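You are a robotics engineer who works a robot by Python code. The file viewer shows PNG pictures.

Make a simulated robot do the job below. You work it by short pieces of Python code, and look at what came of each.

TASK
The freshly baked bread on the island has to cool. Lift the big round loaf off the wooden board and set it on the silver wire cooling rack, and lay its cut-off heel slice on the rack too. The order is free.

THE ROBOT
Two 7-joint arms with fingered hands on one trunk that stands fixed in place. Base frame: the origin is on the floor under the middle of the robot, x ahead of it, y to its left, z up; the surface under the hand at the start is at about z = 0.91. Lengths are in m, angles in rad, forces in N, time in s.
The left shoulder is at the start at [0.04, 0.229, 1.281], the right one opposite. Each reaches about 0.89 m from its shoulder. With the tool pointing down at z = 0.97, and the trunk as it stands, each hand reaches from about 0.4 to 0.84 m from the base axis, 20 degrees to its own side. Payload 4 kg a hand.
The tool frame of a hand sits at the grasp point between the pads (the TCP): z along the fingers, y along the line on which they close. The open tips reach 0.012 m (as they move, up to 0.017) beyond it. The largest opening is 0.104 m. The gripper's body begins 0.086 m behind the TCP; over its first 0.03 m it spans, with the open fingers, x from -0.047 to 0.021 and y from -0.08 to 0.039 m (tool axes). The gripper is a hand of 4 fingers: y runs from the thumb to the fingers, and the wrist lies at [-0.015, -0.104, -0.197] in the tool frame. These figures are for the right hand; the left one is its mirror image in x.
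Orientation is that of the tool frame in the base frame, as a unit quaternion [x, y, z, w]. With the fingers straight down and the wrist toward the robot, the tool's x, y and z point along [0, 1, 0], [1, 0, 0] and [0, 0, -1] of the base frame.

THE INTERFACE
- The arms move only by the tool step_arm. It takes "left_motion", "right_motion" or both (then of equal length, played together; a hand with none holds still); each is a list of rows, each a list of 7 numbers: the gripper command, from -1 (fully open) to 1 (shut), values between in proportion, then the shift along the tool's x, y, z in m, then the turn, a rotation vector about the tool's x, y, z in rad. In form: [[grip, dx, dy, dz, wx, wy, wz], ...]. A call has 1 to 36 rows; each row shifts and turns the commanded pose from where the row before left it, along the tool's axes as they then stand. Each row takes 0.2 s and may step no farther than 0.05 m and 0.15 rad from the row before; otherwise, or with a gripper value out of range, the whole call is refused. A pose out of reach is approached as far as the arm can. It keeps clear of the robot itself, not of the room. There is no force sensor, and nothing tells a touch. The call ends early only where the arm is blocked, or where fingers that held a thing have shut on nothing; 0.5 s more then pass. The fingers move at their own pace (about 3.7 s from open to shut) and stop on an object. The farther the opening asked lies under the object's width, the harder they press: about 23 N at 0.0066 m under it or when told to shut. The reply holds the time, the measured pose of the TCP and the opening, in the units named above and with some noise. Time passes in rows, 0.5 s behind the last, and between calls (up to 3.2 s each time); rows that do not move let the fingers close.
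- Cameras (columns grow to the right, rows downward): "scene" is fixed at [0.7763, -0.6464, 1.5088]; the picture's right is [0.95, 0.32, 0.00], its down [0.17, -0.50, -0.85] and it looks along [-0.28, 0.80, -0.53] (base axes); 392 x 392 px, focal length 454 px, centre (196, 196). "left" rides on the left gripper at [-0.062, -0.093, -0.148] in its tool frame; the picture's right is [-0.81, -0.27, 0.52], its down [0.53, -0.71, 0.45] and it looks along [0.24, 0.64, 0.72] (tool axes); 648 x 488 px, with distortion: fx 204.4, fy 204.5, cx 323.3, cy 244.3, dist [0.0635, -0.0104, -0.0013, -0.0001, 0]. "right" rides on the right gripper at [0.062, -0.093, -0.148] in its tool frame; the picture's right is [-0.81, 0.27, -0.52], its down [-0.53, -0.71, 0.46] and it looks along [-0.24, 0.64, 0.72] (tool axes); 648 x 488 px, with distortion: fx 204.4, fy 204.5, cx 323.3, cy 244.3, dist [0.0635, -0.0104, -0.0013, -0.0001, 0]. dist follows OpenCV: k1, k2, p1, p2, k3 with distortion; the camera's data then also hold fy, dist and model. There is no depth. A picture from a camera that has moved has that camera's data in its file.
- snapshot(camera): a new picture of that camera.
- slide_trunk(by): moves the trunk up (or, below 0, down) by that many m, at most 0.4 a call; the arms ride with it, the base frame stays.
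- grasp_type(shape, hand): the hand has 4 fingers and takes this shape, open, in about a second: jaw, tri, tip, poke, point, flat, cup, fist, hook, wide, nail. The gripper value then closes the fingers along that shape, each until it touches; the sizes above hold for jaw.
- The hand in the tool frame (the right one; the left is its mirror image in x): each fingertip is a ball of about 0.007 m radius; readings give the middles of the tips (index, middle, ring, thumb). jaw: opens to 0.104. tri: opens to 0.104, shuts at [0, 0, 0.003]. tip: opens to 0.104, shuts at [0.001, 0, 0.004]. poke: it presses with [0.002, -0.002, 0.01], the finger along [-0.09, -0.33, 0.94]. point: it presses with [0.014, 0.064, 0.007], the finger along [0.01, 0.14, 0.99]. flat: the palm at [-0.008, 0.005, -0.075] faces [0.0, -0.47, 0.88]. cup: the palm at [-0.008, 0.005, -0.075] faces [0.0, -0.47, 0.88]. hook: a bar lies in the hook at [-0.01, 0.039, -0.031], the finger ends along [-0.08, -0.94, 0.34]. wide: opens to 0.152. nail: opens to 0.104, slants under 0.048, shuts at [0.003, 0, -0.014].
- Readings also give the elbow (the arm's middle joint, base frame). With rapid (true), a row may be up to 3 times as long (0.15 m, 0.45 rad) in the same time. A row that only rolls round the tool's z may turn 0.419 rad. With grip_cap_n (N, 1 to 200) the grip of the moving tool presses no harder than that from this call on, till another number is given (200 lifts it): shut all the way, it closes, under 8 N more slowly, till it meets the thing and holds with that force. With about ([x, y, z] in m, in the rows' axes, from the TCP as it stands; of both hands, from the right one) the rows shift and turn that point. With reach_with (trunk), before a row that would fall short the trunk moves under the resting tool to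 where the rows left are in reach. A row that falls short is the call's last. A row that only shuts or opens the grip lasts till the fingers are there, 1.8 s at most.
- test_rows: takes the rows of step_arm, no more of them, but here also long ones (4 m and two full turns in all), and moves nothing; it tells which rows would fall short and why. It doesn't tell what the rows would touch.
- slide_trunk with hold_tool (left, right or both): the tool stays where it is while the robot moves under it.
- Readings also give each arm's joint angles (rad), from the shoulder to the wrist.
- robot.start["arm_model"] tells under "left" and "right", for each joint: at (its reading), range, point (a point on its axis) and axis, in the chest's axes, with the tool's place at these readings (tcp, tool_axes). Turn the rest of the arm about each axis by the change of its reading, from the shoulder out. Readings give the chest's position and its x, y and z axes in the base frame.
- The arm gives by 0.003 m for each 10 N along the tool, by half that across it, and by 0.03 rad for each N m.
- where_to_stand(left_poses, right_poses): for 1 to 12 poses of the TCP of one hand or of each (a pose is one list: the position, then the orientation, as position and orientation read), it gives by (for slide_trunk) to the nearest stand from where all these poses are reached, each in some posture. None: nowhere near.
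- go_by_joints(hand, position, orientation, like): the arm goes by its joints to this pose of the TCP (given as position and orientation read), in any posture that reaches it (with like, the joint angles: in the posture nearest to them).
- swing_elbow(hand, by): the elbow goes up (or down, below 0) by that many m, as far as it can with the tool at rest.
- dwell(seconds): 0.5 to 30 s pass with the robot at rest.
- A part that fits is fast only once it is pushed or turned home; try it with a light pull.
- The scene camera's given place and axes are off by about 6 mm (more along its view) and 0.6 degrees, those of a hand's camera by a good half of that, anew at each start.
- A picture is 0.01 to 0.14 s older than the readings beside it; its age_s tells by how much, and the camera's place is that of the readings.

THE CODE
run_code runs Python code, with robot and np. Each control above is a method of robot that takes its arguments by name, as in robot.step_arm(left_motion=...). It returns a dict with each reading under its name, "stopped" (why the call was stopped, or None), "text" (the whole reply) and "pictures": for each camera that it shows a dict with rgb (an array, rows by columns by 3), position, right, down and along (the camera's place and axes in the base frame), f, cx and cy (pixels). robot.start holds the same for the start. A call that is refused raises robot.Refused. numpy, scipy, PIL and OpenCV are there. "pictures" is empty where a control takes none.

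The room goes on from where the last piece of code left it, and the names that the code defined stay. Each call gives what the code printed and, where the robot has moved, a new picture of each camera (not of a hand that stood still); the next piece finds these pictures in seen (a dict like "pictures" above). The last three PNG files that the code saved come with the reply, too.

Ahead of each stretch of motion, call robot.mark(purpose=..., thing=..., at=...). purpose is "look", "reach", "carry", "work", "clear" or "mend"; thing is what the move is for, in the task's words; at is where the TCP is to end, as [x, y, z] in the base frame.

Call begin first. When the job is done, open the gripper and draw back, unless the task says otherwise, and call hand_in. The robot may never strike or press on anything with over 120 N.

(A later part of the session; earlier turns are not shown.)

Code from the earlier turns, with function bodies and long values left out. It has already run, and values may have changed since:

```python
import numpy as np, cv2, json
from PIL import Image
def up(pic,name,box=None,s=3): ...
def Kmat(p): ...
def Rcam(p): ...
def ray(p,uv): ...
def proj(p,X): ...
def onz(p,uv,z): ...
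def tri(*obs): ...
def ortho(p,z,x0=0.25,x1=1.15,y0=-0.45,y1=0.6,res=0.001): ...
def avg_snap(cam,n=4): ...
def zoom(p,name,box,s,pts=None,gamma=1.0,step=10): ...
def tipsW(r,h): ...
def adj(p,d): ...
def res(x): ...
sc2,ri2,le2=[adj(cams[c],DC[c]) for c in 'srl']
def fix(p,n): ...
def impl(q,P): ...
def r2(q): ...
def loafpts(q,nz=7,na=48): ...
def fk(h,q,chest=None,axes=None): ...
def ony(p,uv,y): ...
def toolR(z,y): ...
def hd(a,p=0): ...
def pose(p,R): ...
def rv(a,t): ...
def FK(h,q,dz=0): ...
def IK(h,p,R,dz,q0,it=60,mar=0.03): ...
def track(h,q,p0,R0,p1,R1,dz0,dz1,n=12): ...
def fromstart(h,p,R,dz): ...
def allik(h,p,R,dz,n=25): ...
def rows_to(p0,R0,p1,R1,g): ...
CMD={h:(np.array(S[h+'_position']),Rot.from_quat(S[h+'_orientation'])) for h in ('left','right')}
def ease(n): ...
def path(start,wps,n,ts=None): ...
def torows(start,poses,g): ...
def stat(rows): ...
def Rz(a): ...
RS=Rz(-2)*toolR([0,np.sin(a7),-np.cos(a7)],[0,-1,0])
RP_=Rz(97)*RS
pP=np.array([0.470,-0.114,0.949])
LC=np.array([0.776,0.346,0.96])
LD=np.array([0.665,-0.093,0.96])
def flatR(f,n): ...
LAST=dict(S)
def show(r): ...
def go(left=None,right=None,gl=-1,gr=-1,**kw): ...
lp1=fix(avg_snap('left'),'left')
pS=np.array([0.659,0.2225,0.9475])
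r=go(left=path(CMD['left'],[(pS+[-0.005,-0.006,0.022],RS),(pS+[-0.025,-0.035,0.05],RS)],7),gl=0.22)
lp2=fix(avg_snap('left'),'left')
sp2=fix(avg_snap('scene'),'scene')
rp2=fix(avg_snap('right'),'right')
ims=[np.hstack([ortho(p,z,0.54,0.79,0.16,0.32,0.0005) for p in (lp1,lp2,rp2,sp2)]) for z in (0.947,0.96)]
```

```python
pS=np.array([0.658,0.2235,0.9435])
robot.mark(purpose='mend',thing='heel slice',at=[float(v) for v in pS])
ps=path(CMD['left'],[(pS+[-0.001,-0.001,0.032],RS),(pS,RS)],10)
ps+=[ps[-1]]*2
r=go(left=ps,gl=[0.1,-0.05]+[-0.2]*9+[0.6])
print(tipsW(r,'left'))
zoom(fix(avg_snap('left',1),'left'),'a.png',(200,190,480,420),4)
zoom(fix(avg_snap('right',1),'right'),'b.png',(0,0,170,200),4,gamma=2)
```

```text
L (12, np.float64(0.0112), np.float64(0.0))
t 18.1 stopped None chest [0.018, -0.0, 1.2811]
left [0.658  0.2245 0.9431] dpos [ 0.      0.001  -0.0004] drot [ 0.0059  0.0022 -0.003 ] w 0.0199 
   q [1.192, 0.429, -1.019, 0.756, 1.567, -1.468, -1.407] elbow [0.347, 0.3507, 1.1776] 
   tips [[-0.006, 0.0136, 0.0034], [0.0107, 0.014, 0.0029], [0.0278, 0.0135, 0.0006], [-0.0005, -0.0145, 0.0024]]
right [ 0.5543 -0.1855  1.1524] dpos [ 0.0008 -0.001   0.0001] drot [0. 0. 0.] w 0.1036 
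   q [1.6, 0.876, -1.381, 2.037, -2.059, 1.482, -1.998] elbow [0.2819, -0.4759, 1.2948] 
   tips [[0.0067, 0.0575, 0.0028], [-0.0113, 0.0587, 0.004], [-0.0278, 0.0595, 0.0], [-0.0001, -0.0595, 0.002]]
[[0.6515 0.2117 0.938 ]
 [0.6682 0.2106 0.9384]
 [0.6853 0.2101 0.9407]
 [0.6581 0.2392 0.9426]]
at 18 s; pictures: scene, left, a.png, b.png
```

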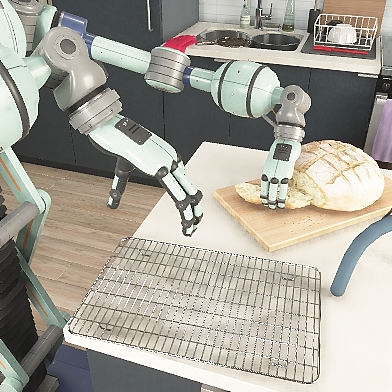

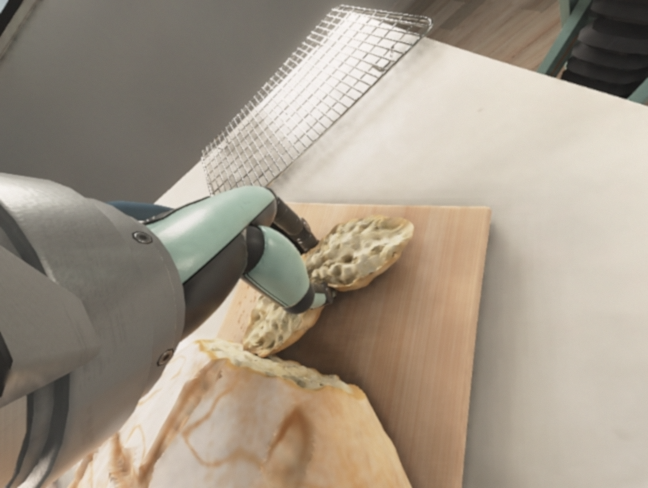

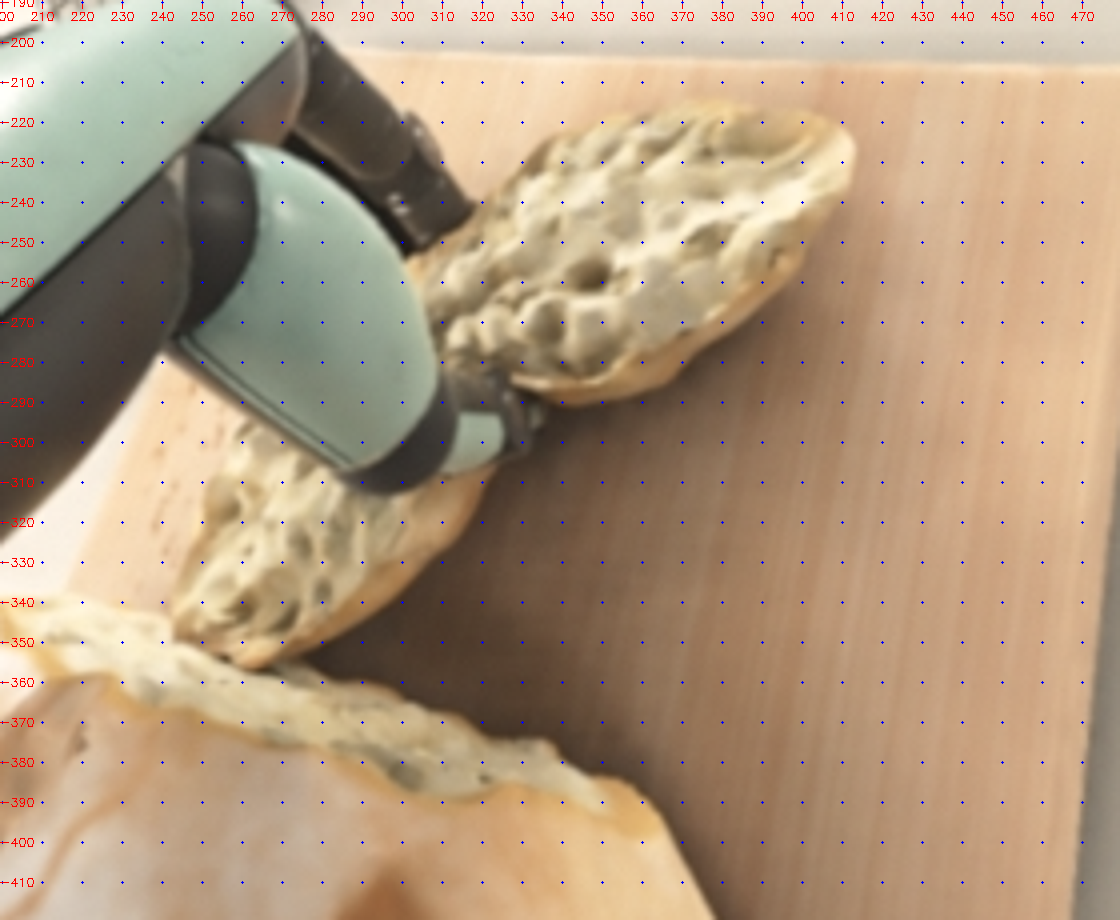

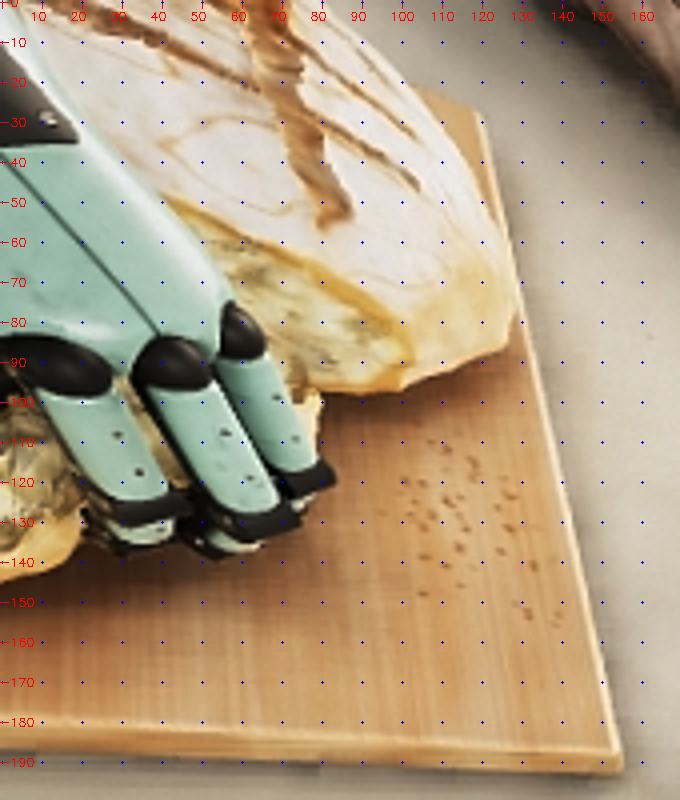

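```python
pP=np.array([0.470,-0.114,0.9455])
robot.mark(purpose='carry',thing='heel slice',at=[float(v) for v in pP])
r=go(left=path(CMD['left'],[(pS+[-0.002,-0.002,0.018],RS),(pS+[-0.010,-0.012,0.035],RS)],6),gl=0.6)
zoom(fix(avg_snap('left',1),'left'),'a.png',(200,190,480,420),4)
zoom(fix(avg_snap('scene',1),'scene'),'b.png',(205,100,392,260),5,gamma=2)
```

```text
L (6, np.float64(0.0088), np.float64(0.0))
t 19.8 stopped None chest [0.018, 0.0002, 1.2809]
left [0.648  0.2124 0.978 ] dpos [-0.      0.0009 -0.0005] drot [ 0.006   0.0041 -0.0009] w 0.0162 
   q [1.215, 0.489, -1.044, 0.925, 1.6, -1.485, -1.278] elbow [0.3427, 0.3671, 1.185] 
   tips [[-0.0059, 0.0154, 0.0041], [0.011, 0.0141, 0.0042], [0.0277, 0.0103, 0.0016], [-0.0011, -0.0201, 0.0043]]
right [ 0.5543 -0.1855  1.1524] dpos [ 0.0008 -0.001   0.0001] drot [0. 0. 0.] w 0.1036 
   q [1.602, 0.874, -1.379, 2.037, -2.059, 1.484, -1.998] elbow [0.2807, -0.4754, 1.2937] 
   tips [[0.0067, 0.0575, 0.0028], [-0.0113, 0.0587, 0.004], [-0.0278, 0.0595, 0.0], [-0.0001, -0.0595, 0.002]]
at 20 s; pictures: scene, left, a.png, b.png
```

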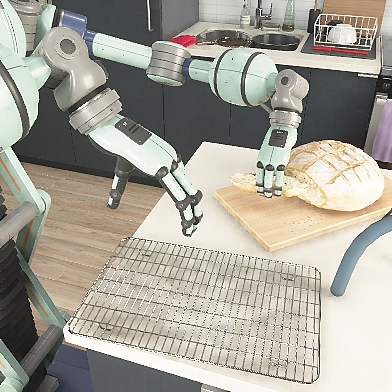

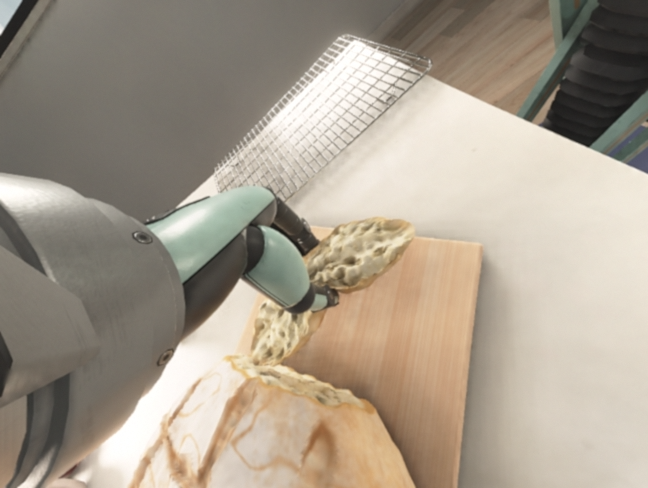

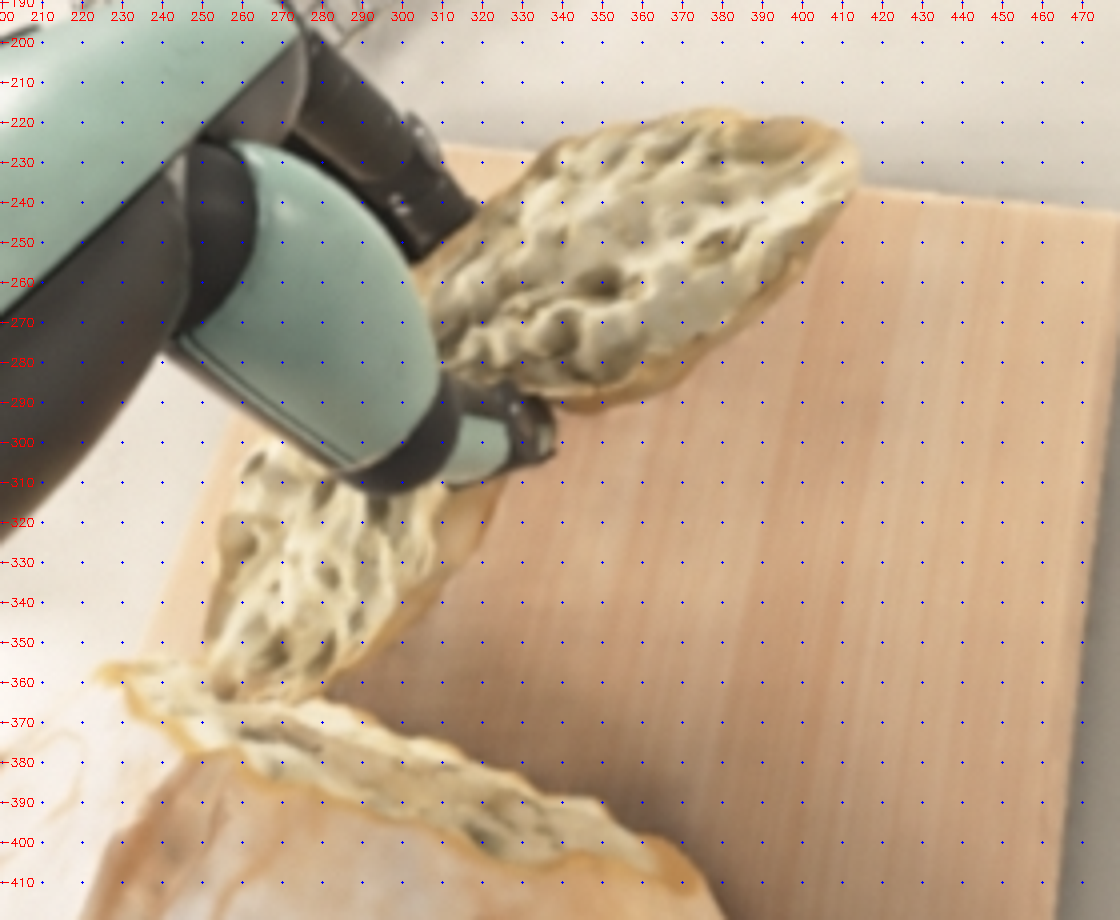

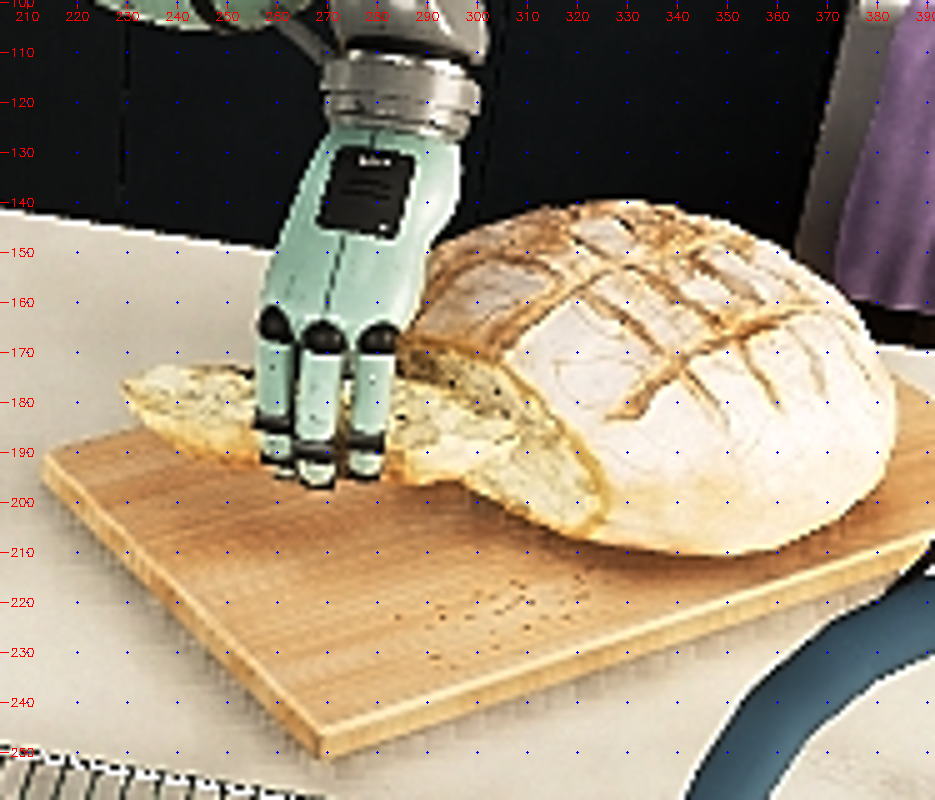

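```python
pP=np.array([0.467,-0.114,0.9465])
robot.mark(purpose='carry',thing='heel slice',at=[float(v) for v in pP])
ps=path(CMD['left'],[(np.array([0.61,0.15,0.99]),Rz(8)*RS),(np.array([0.49,-0.075,0.985]),Rz(90)*RS),(pP+[0,0,0.015],RP_)],26)
r=go(left=ps,gl=0.6)
zoom(fix(avg_snap('scene',1),'scene'),'b.png',(55,180,360,392),4)
```

```text
L (26, np.float64(0.0182), np.float64(0.107))
t 25.3 stopped None chest [0.016, -0.0009, 1.2799]
left [ 0.4659 -0.1136  0.9616] dpos [-0.0011  0.0004  0.0001] drot [0.0011 0.0039 0.0034] w 0.0162 
   q [0.993, 0.002, -1.304, 1.702, 0.449, -1.85, 1.463] elbow [0.3339, 0.1989, 1.0988] 
   tips [[-0.0059, 0.0154, 0.0041], [0.011, 0.0141, 0.0042], [0.0277, 0.0103, 0.0016], [-0.0011, -0.0201, 0.0043]]
right [ 0.5543 -0.1857  1.1524] dpos [ 0.0008 -0.0012  0.0001] drot [0. 0. 0.] w 0.1036 
   q [1.602, 0.874, -1.379, 2.035, -2.058, 1.484, -1.998] elbow [0.2837, -0.4747, 1.2932] 
   tips [[0.0067, 0.0575, 0.0028], [-0.0113, 0.0587, 0.004], [-0.0278, 0.0595, 0.0], [-0.0001, -0.0595, 0.002]]
at 25 s; pictures: scene, left, b.png
```

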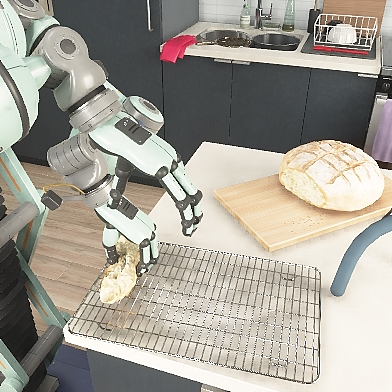

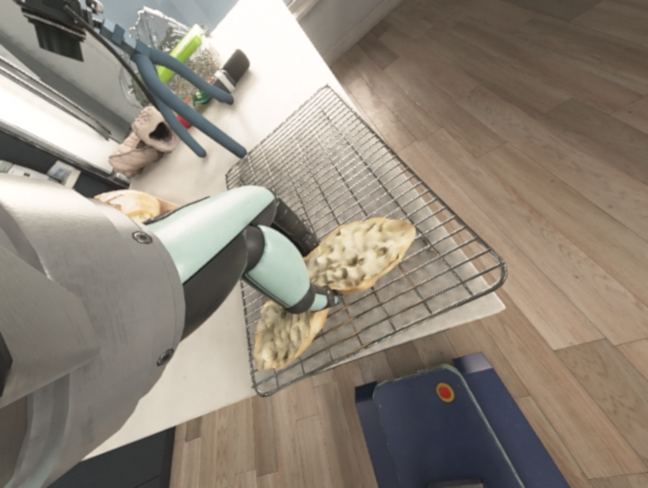

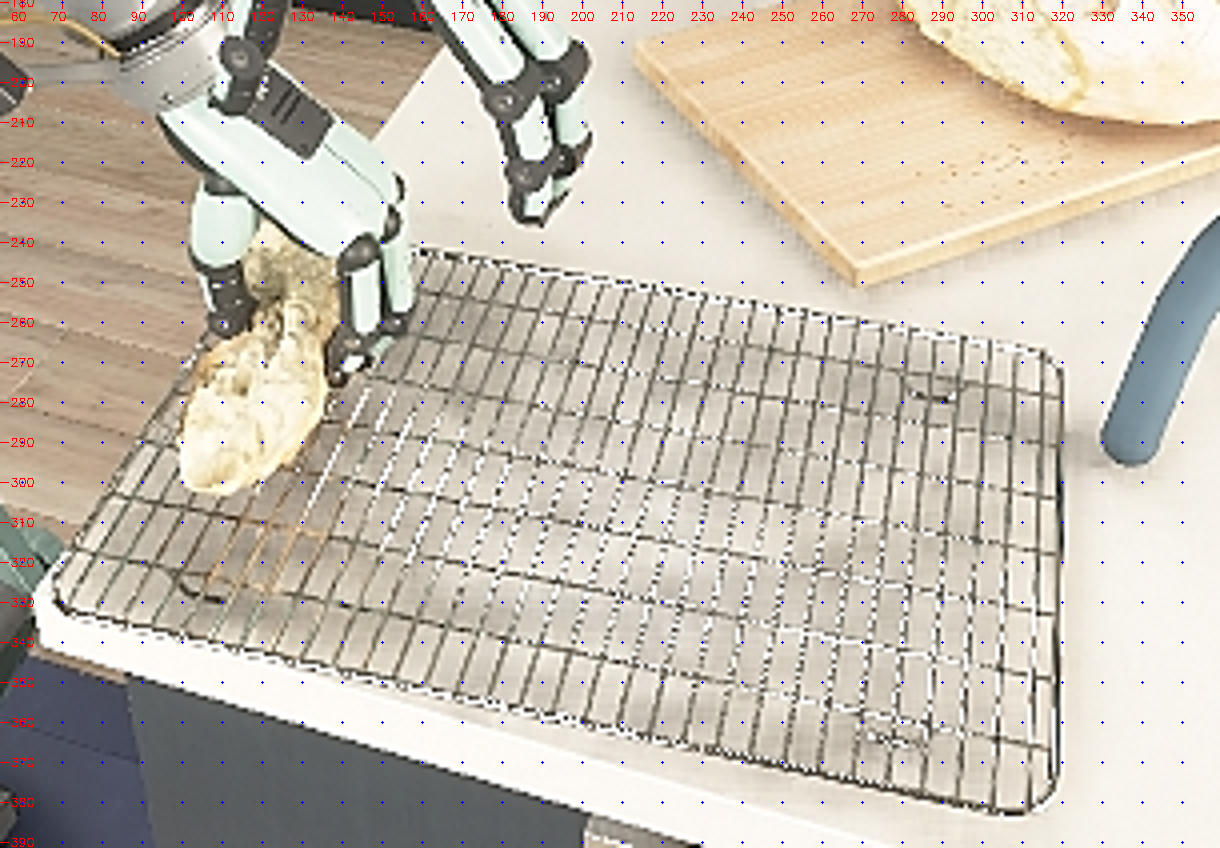

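```python
pP=np.array([0.470,-0.114,0.945])
robot.mark(purpose='carry',thing='heel slice',at=[float(v) for v in pP])
r=go(left=path(CMD['left'],[(pP,RP_)],4),gl=0.6)
pC=pP+[0.004,0.03,0.062]
robot.mark(purpose='clear',thing='heel slice',at=[float(v) for v in pC])
ps=[CMD['left']]*2+path(CMD['left'],[(pP+[0,0.003,0.036],RP_),(pC,RP_)],7)
r=go(left=ps,gl=[0.1,-0.5]+[-0.5]*7)
zoom(fix(avg_snap('scene',1),'scene'),'b.png',(55,180,360,392),4)
```

```text
L (4, np.float64(0.0055), np.float64(0.0))
t 26.4 stopped None chest [0.0158, -0.0008, 1.28]
left [ 0.4695 -0.1137  0.9439] dpos [-0.0005  0.0003 -0.0011] drot [-0.0004  0.0053  0.0034] w 0.0162 
   q [0.974, 0.005, -1.318, 1.672, 0.429, -1.808, 1.457] elbow [0.3261, 0.2023, 1.0943] 
   tips [[-0.0059, 0.0154, 0.0041], [0.011, 0.0141, 0.0042], [0.0277, 0.0103, 0.0016], [-0.0011, -0.0201, 0.0043]]
right [ 0.5541 -0.1855  1.1525] dpos [ 0.0006 -0.001   0.0002] drot [0. 0. 0.] w 0.1036 
   q [1.602, 0.874, -1.379, 2.035, -2.058, 1.484, -1.998] elbow [0.2837, -0.4747, 1.2932] 
   tips [[0.0067, 0.0575, 0.0028], [-0.0113, 0.0587, 0.004], [-0.0278, 0.0595, 0.0], [-0.0001, -0.0595, 0.002]]
L (9, np.float64(0.0137), np.float64(0.0))
t 30.0 stopped None chest [0.0166, -0.0002, 1.2807]
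left [ 0.4734 -0.0839  1.0054] dpos [-0.0006  0.0001 -0.0016] drot [-0.0002  0.0025  0.0035] w 0.0766 
   q [1.194, 0.103, -1.374, 1.799, 0.682, -1.836, 1.573] elbow [0.3641, 0.2339, 1.1599] 
   tips [[-0.0066, 0.0467, 0.0042], [0.0104, 0.0467, 0.004], [0.0277, 0.0481, -0.0001], [0.0, -0.0468, 0.0031]]
right [ 0.5542 -0.1856  1.1525] dpos [ 0.0007 -0.0011  0.0002] drot [0. 0. 0.] w 0.1036 
   q [1.6, 0.874, -1.381, 2.035, -2.059, 1.482, -1.998] elbow [0.2865, -0.4741, 1.2947] 
   tips [[0.0067, 0.0575, 0.0028], [-0.0113, 0.0587, 0.004], [-0.0278, 0.0595, 0.0], [-0.0001, -0.0595, 0.002]]
at 30 s; pictures: scene, left, b.png
```

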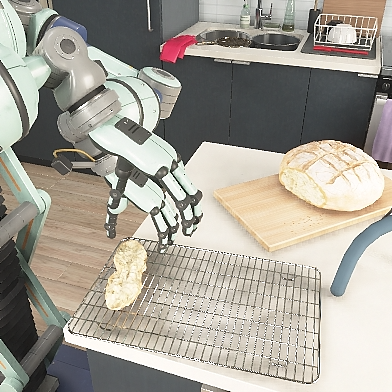

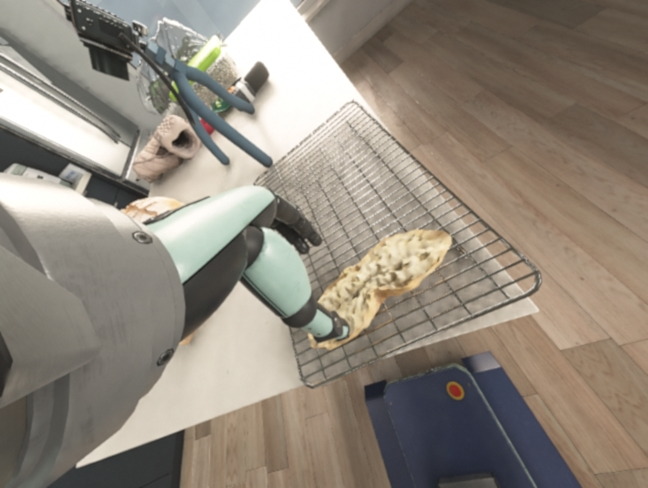

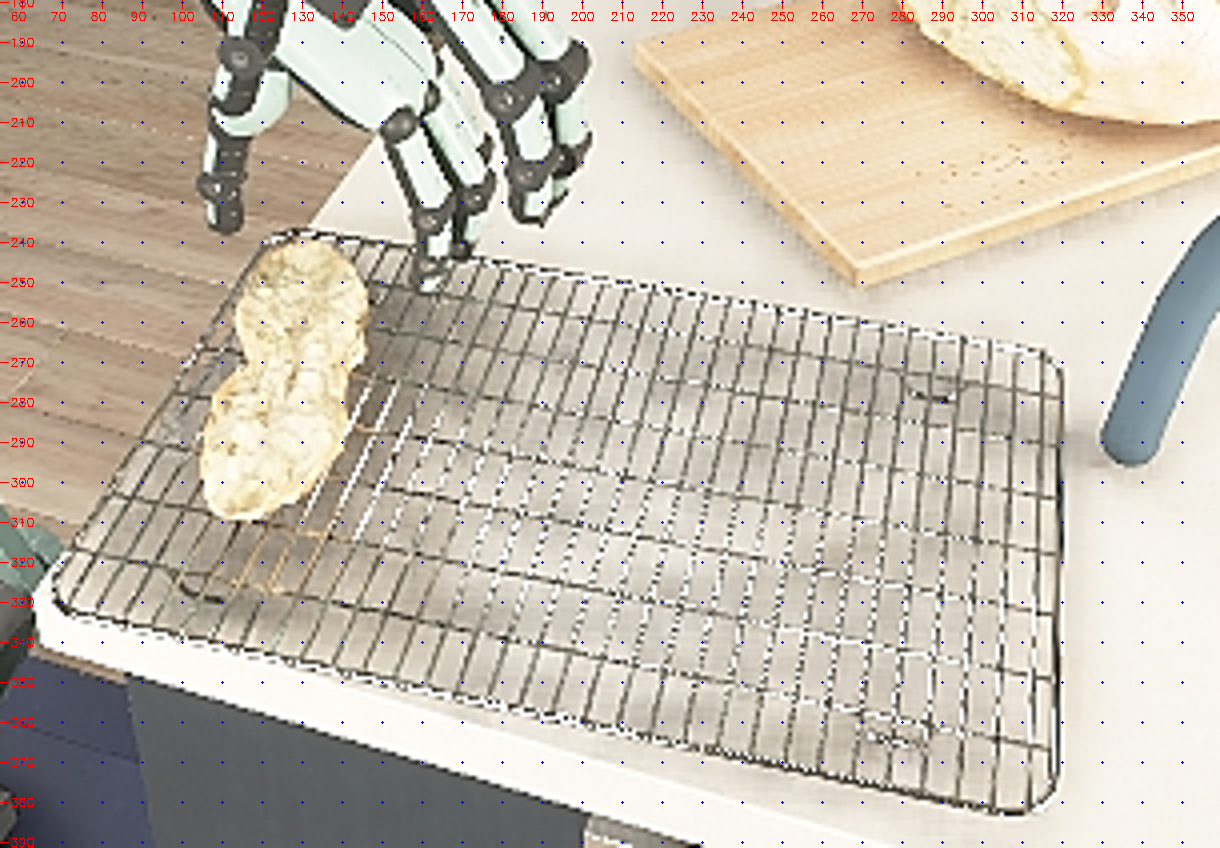

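```python
robot.mark(purpose='reach',thing='big round loaf',at=[0.70,0.42,0.97])
r=robot.grasp_type(shape='cup',hand='left');show(r)
sp3=fix(avg_snap('scene'),'scene');rp3=fix(avg_snap('right'),'right');lp3=fix(avg_snap('left'),'left')
zoom(sp3,'a.png',(55,120,260,330),5,pts=tipsW(r,'left'))
zoom(sp3,'b.png',(255,125,392,230),8,gamma=2)
zoom(rp3,'c.png',(0,0,400,488),2,pts=tipsW(r,'left'),step=20)
```

```text
t 30.9 stopped None chest [0.0167, -0.0001, 1.2807]
left [ 0.4734 -0.0841  1.0053] dpos [-0.0006 -0.0001 -0.0017] drot [0.0011 0.0039 0.0034] w 0.054 
   q [1.194, 0.101, -1.374, 1.799, 0.682, -1.836, 1.573] elbow [0.3641, 0.2339, 1.1599] 
   tips [[-0.0191, 0.0981, -0.028], [0.0095, 0.1073, -0.0224], [0.0384, 0.0976, -0.0233], [-0.0567, 0.0375, -0.0336]]
right [ 0.5543 -0.1855  1.1524] dpos [ 0.0008 -0.001   0.0001] drot [0. 0. 0.] w 0.1036 
   q [1.6, 0.874, -1.381, 2.035, -2.059, 1.482, -1.998] elbow [0.2828, -0.4753, 1.2939] 
   tips [[0.0067, 0.0575, 0.0028], [-0.0113, 0.0587, 0.004], [-0.0278, 0.0595, 0.0], [-0.0001, -0.0595, 0.002]]
at 31 s; pictures: scene, left, a.png, b.png, c.png
```

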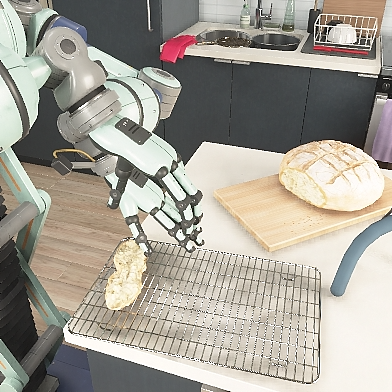

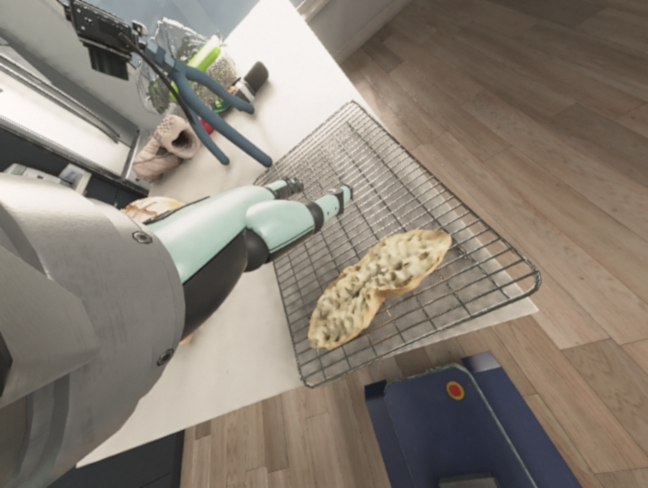

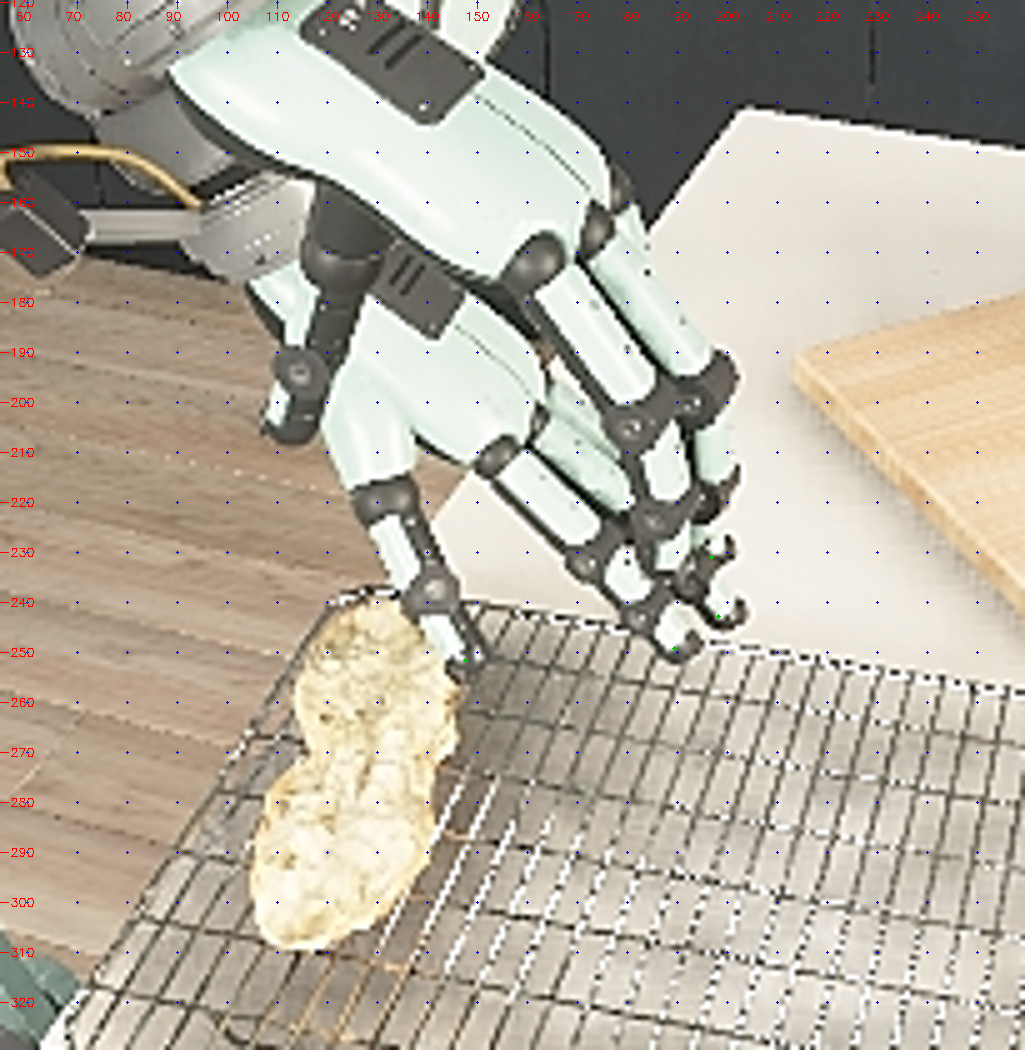

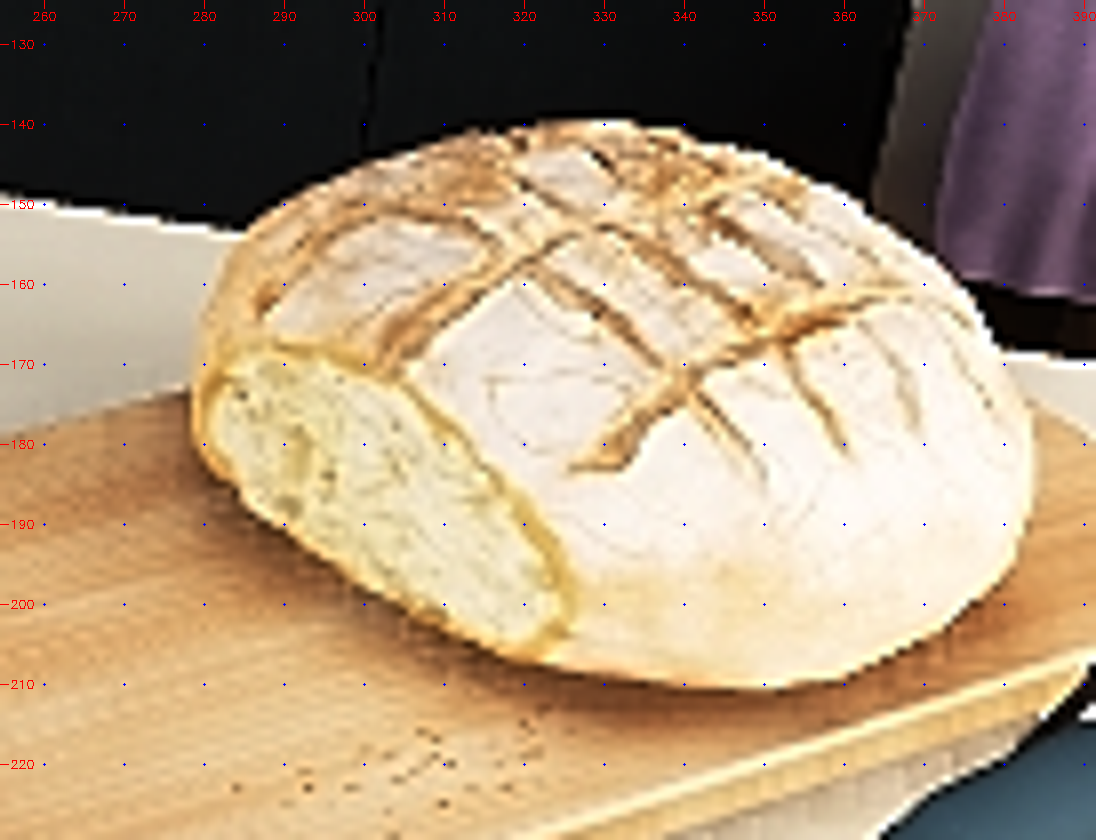

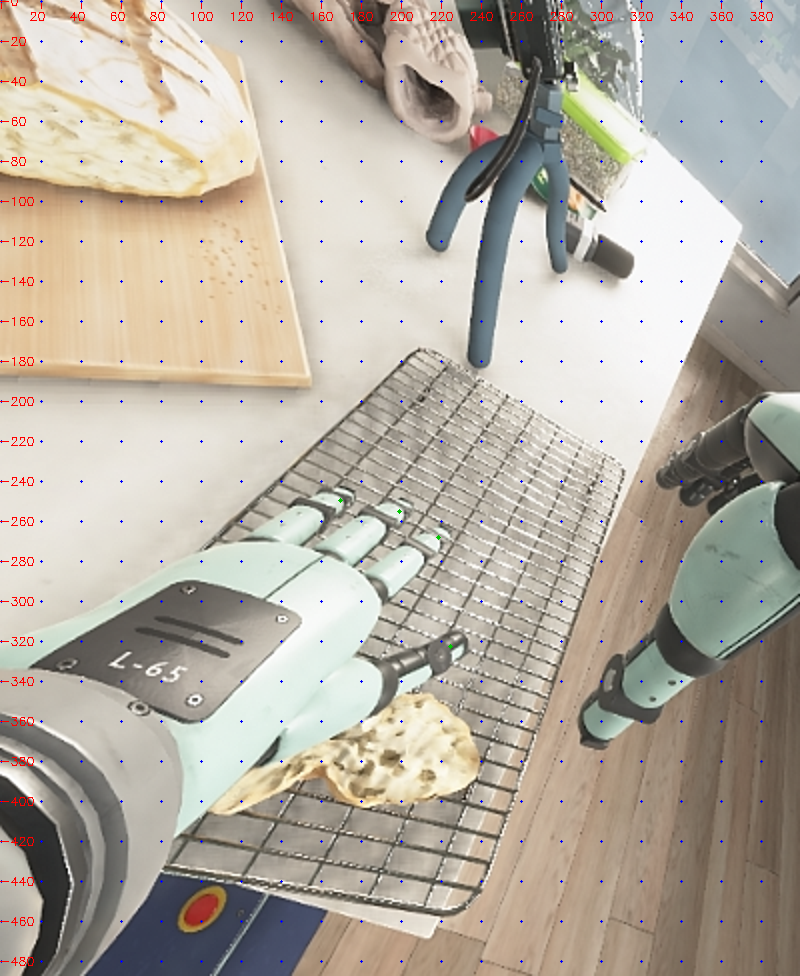

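```python
print('cut face bottom right',tri((sp3,(320,207)),(rp3,(98,97))))
def onplane(p,uv,P,n):
    o,v=ray(p,uv);return o+v*((np.array(P)-o)@n)/(v@n)
ncut=np.array([0.6,0.8,0])
for uv in [(280,178),(284,186),(295,194),(308,202),(320,207),(326,202),(323,190),(312,177),(303,171),(288,167.5)]:
    print(uv,onplane(sp3,uv,[0.72,0.264,0.96],ncut))
print('tripod lens',tri((le2,(360,72)),(lp3,(108,68))))
def handR(h,head,pitch,roll,fa):
    # fa: angle of the finger direction from tool y toward tool z; roll>0 turns the palm upward
    s=1 if h=='right' else -1
    f=hd(head,pitch);n0=hd(head+90*s);u=np.cross(f,n0)*s
    n=n0*np.cos(np.radians(roll))+u*np.sin(np.radians(roll));c,sn=np.cos(np.radians(fa)),np.sin(np.radians(fa))
    return toolR(sn*f+c*n,c*f-sn*n)
def mir(h,v): 
    v=np.array(v,float).copy()
    if h=='right': v[...,0]*=-1
    return v
def rigid(p,R,c,a): return (c+Rz(a).apply(p-LC),Rz(a)*R)
ringc=np.array([0.035,0.064,-0.040])
for pitch,roll,dz,rot in ((18,20,-0.17,0),(18,20,-0.17,-15),(24,20,-0.17,-10),(24,30,-0.17,-10)):
    G={}
    for h,c,he in (('left',[0.772,0.458,0.95],2),('right',[0.782,0.236,0.95],2)):
        R=handR(h,he,pitch,roll,55);G[h]=(np.array(c)-R.apply(mir(h,ringc)),R)
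    cs=[(LC,0),(LC+[-0.01,-0.01,0.05],0),(np.array([0.68,0.15,1.01]),rot/2),(LD+[0,0,0.05],rot),(LD,rot)]
    print(pitch,roll,dz,rot)
    for h in G:
        sq=[(G[h][0]+[-0.05,0.03 if h=='left' else -0.05,0.05],G[h][1])]+[rigid(*G[h],c,a) for c,a in cs]
        q=LAST[h+'_joint angles'];a=CMD[h];d0=0
        print('  ',robot.test_rows(**{h+'_motion':torows(CMD[h],[(p+[0,0,-dz],R) for p,R in sq],-1)})['text'].split('\n')[0:1])
        for b in sq:
            q,e,w,pts=track(h,q,*a,*b,d0,dz);a=b;d0=dz;print('   ',h,round(w,4),q.round(2),pts[3].round(2),pts[5].round(3),np.linalg.norm(pts[5]-pts[1]).round(3))
```

```text
cut face bottom right (array([0.7683, 0.2295, 0.9457]), [0.0021, 0.0021])
(280, 178) [0.6644 0.3057 0.9553]
(284, 186) [0.6772 0.2961 0.941 ]
(295, 194) [0.7069 0.2738 0.938 ]
(308, 202) [0.7398 0.2492 0.9382]
(320, 207) [0.7676 0.2283 0.9441]
(326, 202) [0.778  0.2205 0.9644]
(323, 190) [0.7672 0.2286 0.9879]
(312, 177) [0.7392 0.2496 1.0033]
(303, 171) [0.7172 0.2661 1.0054]
(288, 167.5) [0.6809 0.2933 0.9934]
tripod lens (array([0.9212, 0.1181, 1.1443]), [0.0037, 0.0037])
18 20 -0.17 0
   ['every row is in reach']
    left 0.0001 [ 0.84  0.95 -0.47  1.57  0.65 -0.82  2.36] [0.23 0.5  0.99] [0.52  0.443 1.103] 0.511
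    left 0.0001 [ 0.88  0.78 -0.53  1.38  0.53 -0.73  2.35] [0.27 0.46 0.96] [0.57  0.413 1.053] 0.548
    left 0.0 [ 0.94  0.8  -0.52  1.46  0.55 -0.85  2.36] [0.27 0.46 0.98] [0.56  0.403 1.103] 0.533
    left 0.0 [ 0.85  0.61 -0.61  1.96  0.17 -1.32  2.7 ] [0.29 0.41 0.93] [0.474 0.217 1.103] 0.418
    left 0.0 [ 1.01  0.06 -0.92  1.72 -0.2  -1.58  2.85] [0.36 0.23 0.94] [ 0.459 -0.026  1.103] 0.477
    left 0.0 [ 0.93  0.09 -0.96  1.71 -0.26 -1.51  2.91] [0.34 0.23 0.92] [ 0.459 -0.026  1.053] 0.48
   ["right hand would fall short: row 1, 2, 3, 4, 6 (row 1: the arm can't take that pose from this posture; short by 0.021 m and 0.087 rad; another posture of the arm reaches the last pose; with reach_with the robot looks for a place from which the rows are in reach)"]
    right 0.0136 [ 1.56 -0.37 -1.57  0.78 -2.81  1.14  0.2 ] [ 0.37 -0.08  1.11] [0.523 0.2   1.102] 0.634
    right 0.0751 [ 1.38 -0.37 -1.36  0.66 -2.83  0.94  0.09] [ 0.36 -0.08  1.08] [0.548 0.181 1.044] 0.643
    right 0.0735 [ 1.51 -0.37 -1.49  0.66 -2.83  1.    0.12] [ 0.37 -0.08  1.12] [0.548 0.182 1.094] 0.641
    right 0.0458 [ 1.57  0.11 -1.58  1.52 -2.82  1.42  0.3 ] [ 0.4  -0.24  1.11] [0.481 0.071 1.103] 0.52
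    right 0.0 [ 1.57  0.79 -1.59  1.98 -2.81  1.2   0.23] [ 0.32 -0.45  1.11] [ 0.466 -0.172  1.103] 0.414
    right 0.0054 [ 2.15  0.49 -2.49  1.96 -2.83  1.02  0.98] [ 0.33 -0.37  1.26] [ 0.467 -0.168  1.058] 0.418
18 20 -0.17 -15
   ['every row is in reach']
    left 0.0001 [ 0.84  0.95 -0.47  1.57  0.65 -0.82  2.36] [0.23 0.5  0.99] [0.52  0.443 1.103] 0.511
    left 0.0001 [ 0.88  0.78 -0.53  1.38  0.53 -0.73  2.35] [0.27 0.46 0.96] [0.57  0.413 1.053] 0.548
    left 0.0 [ 0.94  0.8  -0.52  1.46  0.55 -0.85  2.36] [0.27 0.46 0.98] [0.56  0.403 1.103] 0.533
    left 0.0 [ 0.85  0.66 -0.59  1.92  0.32 -1.17  2.6 ] [0.28 0.43 0.94] [0.484 0.243 1.103] 0.428
    left 0.0 [ 1.    0.17 -0.85  1.74  0.04 -1.31  2.7 ] [0.35 0.26 0.94] [0.483 0.025 1.103] 0.473
    left 0.0 [ 0.92  0.19 -0.89  1.72 -0.03 -1.23  2.74] [0.34 0.27 0.91] [0.483 0.025 1.053] 0.477
   ["right hand would fall short: row 1, 2, 3, 4, 6 (row 1: the arm can't take that pose from this posture; short by 0.021 m and 0.087 rad; the last pose is in reach with the trunk moved by -0.05 m; with reach_with the robot looks for a place from which the rows are in reach)"]
    right 0.0136 [ 1.56 -0.37 -1.57  0.78 -2.81  1.14  0.2 ] [ 0.37 -0.08  1.11] [0.523 0.2   1.102] 0.634
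    right 0.0751 [ 1.38 -0.37 -1.36  0.66 -2.83  0.94  0.09] [ 0.36 -0.08  1.08] [0.548 0.181 1.044] 0.643
    right 0.0735 [ 1.51 -0.37 -1.49  0.66 -2.83  1.    0.12] [ 0.37 -0.08  1.12] [0.548 0.182 1.094] 0.641
    right 0.0463 [ 1.57  0.04 -1.58  1.48 -2.83  1.57  0.35] [ 0.4  -0.21  1.11] [0.473 0.098 1.103] 0.529
    right 0.0 [ 1.57  0.66 -1.58  1.99 -2.83  1.58  0.36] [ 0.35 -0.42  1.11] [ 0.453 -0.118  1.103] 0.412
    right 0.0002 [ 1.69  0.63 -1.88  1.97 -2.83  1.51  0.59] [ 0.35 -0.41  1.13] [ 0.453 -0.118  1.053] 0.416
24 20 -0.17 -10
   ['every row is in reach']
    left 0.0001 [ 0.92  0.92 -0.49  1.52  0.72 -0.95  2.28] [0.25 0.49 1.  ] [0.532 0.443 1.124] 0.522
    left 0.0001 [ 0.95  0.76 -0.55  1.33  0.61 -0.84  2.27] [0.28 0.45 0.98] [0.582 0.413 1.074] 0.558
    left 0.0 [ 1.01  0.77 -0.54  1.4   0.63 -0.96  2.29] [0.29 0.46 0.99] [0.572 0.403 1.124] 0.544
    left 0.0 [ 0.93  0.64 -0.63  1.89  0.38 -1.31  2.61] [0.3  0.42 0.96] [0.492 0.234 1.124] 0.436
    left 0.0 [ 1.08  0.14 -0.89  1.69  0.09 -1.47  2.76] [0.37 0.25 0.96] [0.485 0.007 1.124] 0.483
    left 0.0 [ 1.    0.16 -0.94  1.69  0.03 -1.39  2.8 ] [0.35 0.26 0.94] [0.485 0.007 1.074] 0.485
   ['right hand would fall short: row 1, 2, 3, 4 (row 1: joint 2 at its end (1 is at the shoulder); short by 0.022 m and 0.087 rad; another posture of the arm reaches the last pose; with reach_with the robot looks for a place from which the rows are in reach)']
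    right 0.0188 [ 1.6  -0.37 -1.57  0.75 -2.65  1.12  0.12] [ 0.37 -0.08  1.12] [0.532 0.195 1.121] 0.637
    right 0.0851 [ 1.45 -0.37 -1.43  0.62 -2.83  0.95  0.06] [ 0.37 -0.08  1.1 ] [0.564 0.17  1.066] 0.647
    right 0.0839 [ 1.54 -0.37 -1.43  0.64 -2.77  1.01  0.03] [ 0.37 -0.08  1.13] [0.56  0.175 1.113] 0.645
    right 0.0574 [ 1.62  0.06 -1.58  1.45 -2.67  1.49  0.3 ] [ 0.4  -0.22  1.12] [0.487 0.088 1.124] 0.535
    right 0.0 [ 1.63  0.7  -1.59  1.95 -2.67  1.44  0.28] [ 0.34 -0.43  1.12] [ 0.467 -0.138  1.124] 0.421
    right 0.0 [ 1.55  0.7  -1.64  1.95 -2.78  1.41  0.34] [ 0.34 -0.43  1.1 ] [ 0.467 -0.138  1.074] 0.423
24 30 -0.17 -10
   ['every row is in reach']
    left 0.0001 [ 0.91  0.89 -0.43  1.49  0.73 -0.98  2.39] [0.25 0.49 0.99] [0.534 0.45  1.129] 0.527
    left 0.0001 [ 0.95  0.73 -0.49  1.3   0.62 -0.87  2.38] [0.29 0.45 0.97] [0.584 0.42  1.079] 0.562
    left 0.0 [ 1.01  0.75 -0.49  1.38  0.63 -0.99  2.4 ] [0.29 0.45 0.99] [0.574 0.41  1.129] 0.549
    left 0.0 [ 0.92  0.62 -0.58  1.88  0.39 -1.32  2.73] [0.3  0.42 0.95] [0.495 0.24  1.129] 0.439
    left 0.0 [ 1.07  0.13 -0.85  1.69  0.09 -1.47  2.89] [0.37 0.25 0.96] [0.489 0.013 1.129] 0.484
    left 0.0 [ 0.98  0.15 -0.89  1.69  0.03 -1.39  2.93] [0.35 0.26 0.93] [0.489 0.013 1.079] 0.484
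   ['right hand would fall short: row 1, 2, 3, 4 (row 1: joint 2 at its end (1 is at the shoulder); short by 0.018 m and 0.07 rad; another posture of the arm reaches the last pose; with reach_with the robot looks for a place from which the rows are in reach)']
    right 0.0154 [ 1.62 -0.37 -1.57  0.73 -2.62  1.12  0.28] [ 0.37 -0.08  1.12] [0.535 0.193 1.127] 0.638
    right 0.0805 [ 1.46 -0.37 -1.43  0.61 -2.83  0.94  0.21] [ 0.37 -0.08  1.1 ] [0.566 0.169 1.072] 0.648
    right 0.0793 [ 1.55 -0.37 -1.43  0.63 -2.74  1.01  0.18] [ 0.37 -0.08  1.13] [0.562 0.173 1.119] 0.646
    right 0.0529 [ 1.64  0.07 -1.58  1.46 -2.65  1.48  0.47] [ 0.4  -0.22  1.13] [0.489 0.081 1.129] 0.533
    right 0.0 [ 1.64  0.72 -1.59  1.95 -2.65  1.42  0.44] [ 0.34 -0.43  1.13] [ 0.469 -0.145  1.129] 0.421
    right 0.0 [ 1.56  0.72 -1.64  1.95 -2.76  1.39  0.5 ] [ 0.34 -0.43  1.1 ] [ 0.469 -0.145  1.079] 0.422
at 31 s; pictures: scene
```

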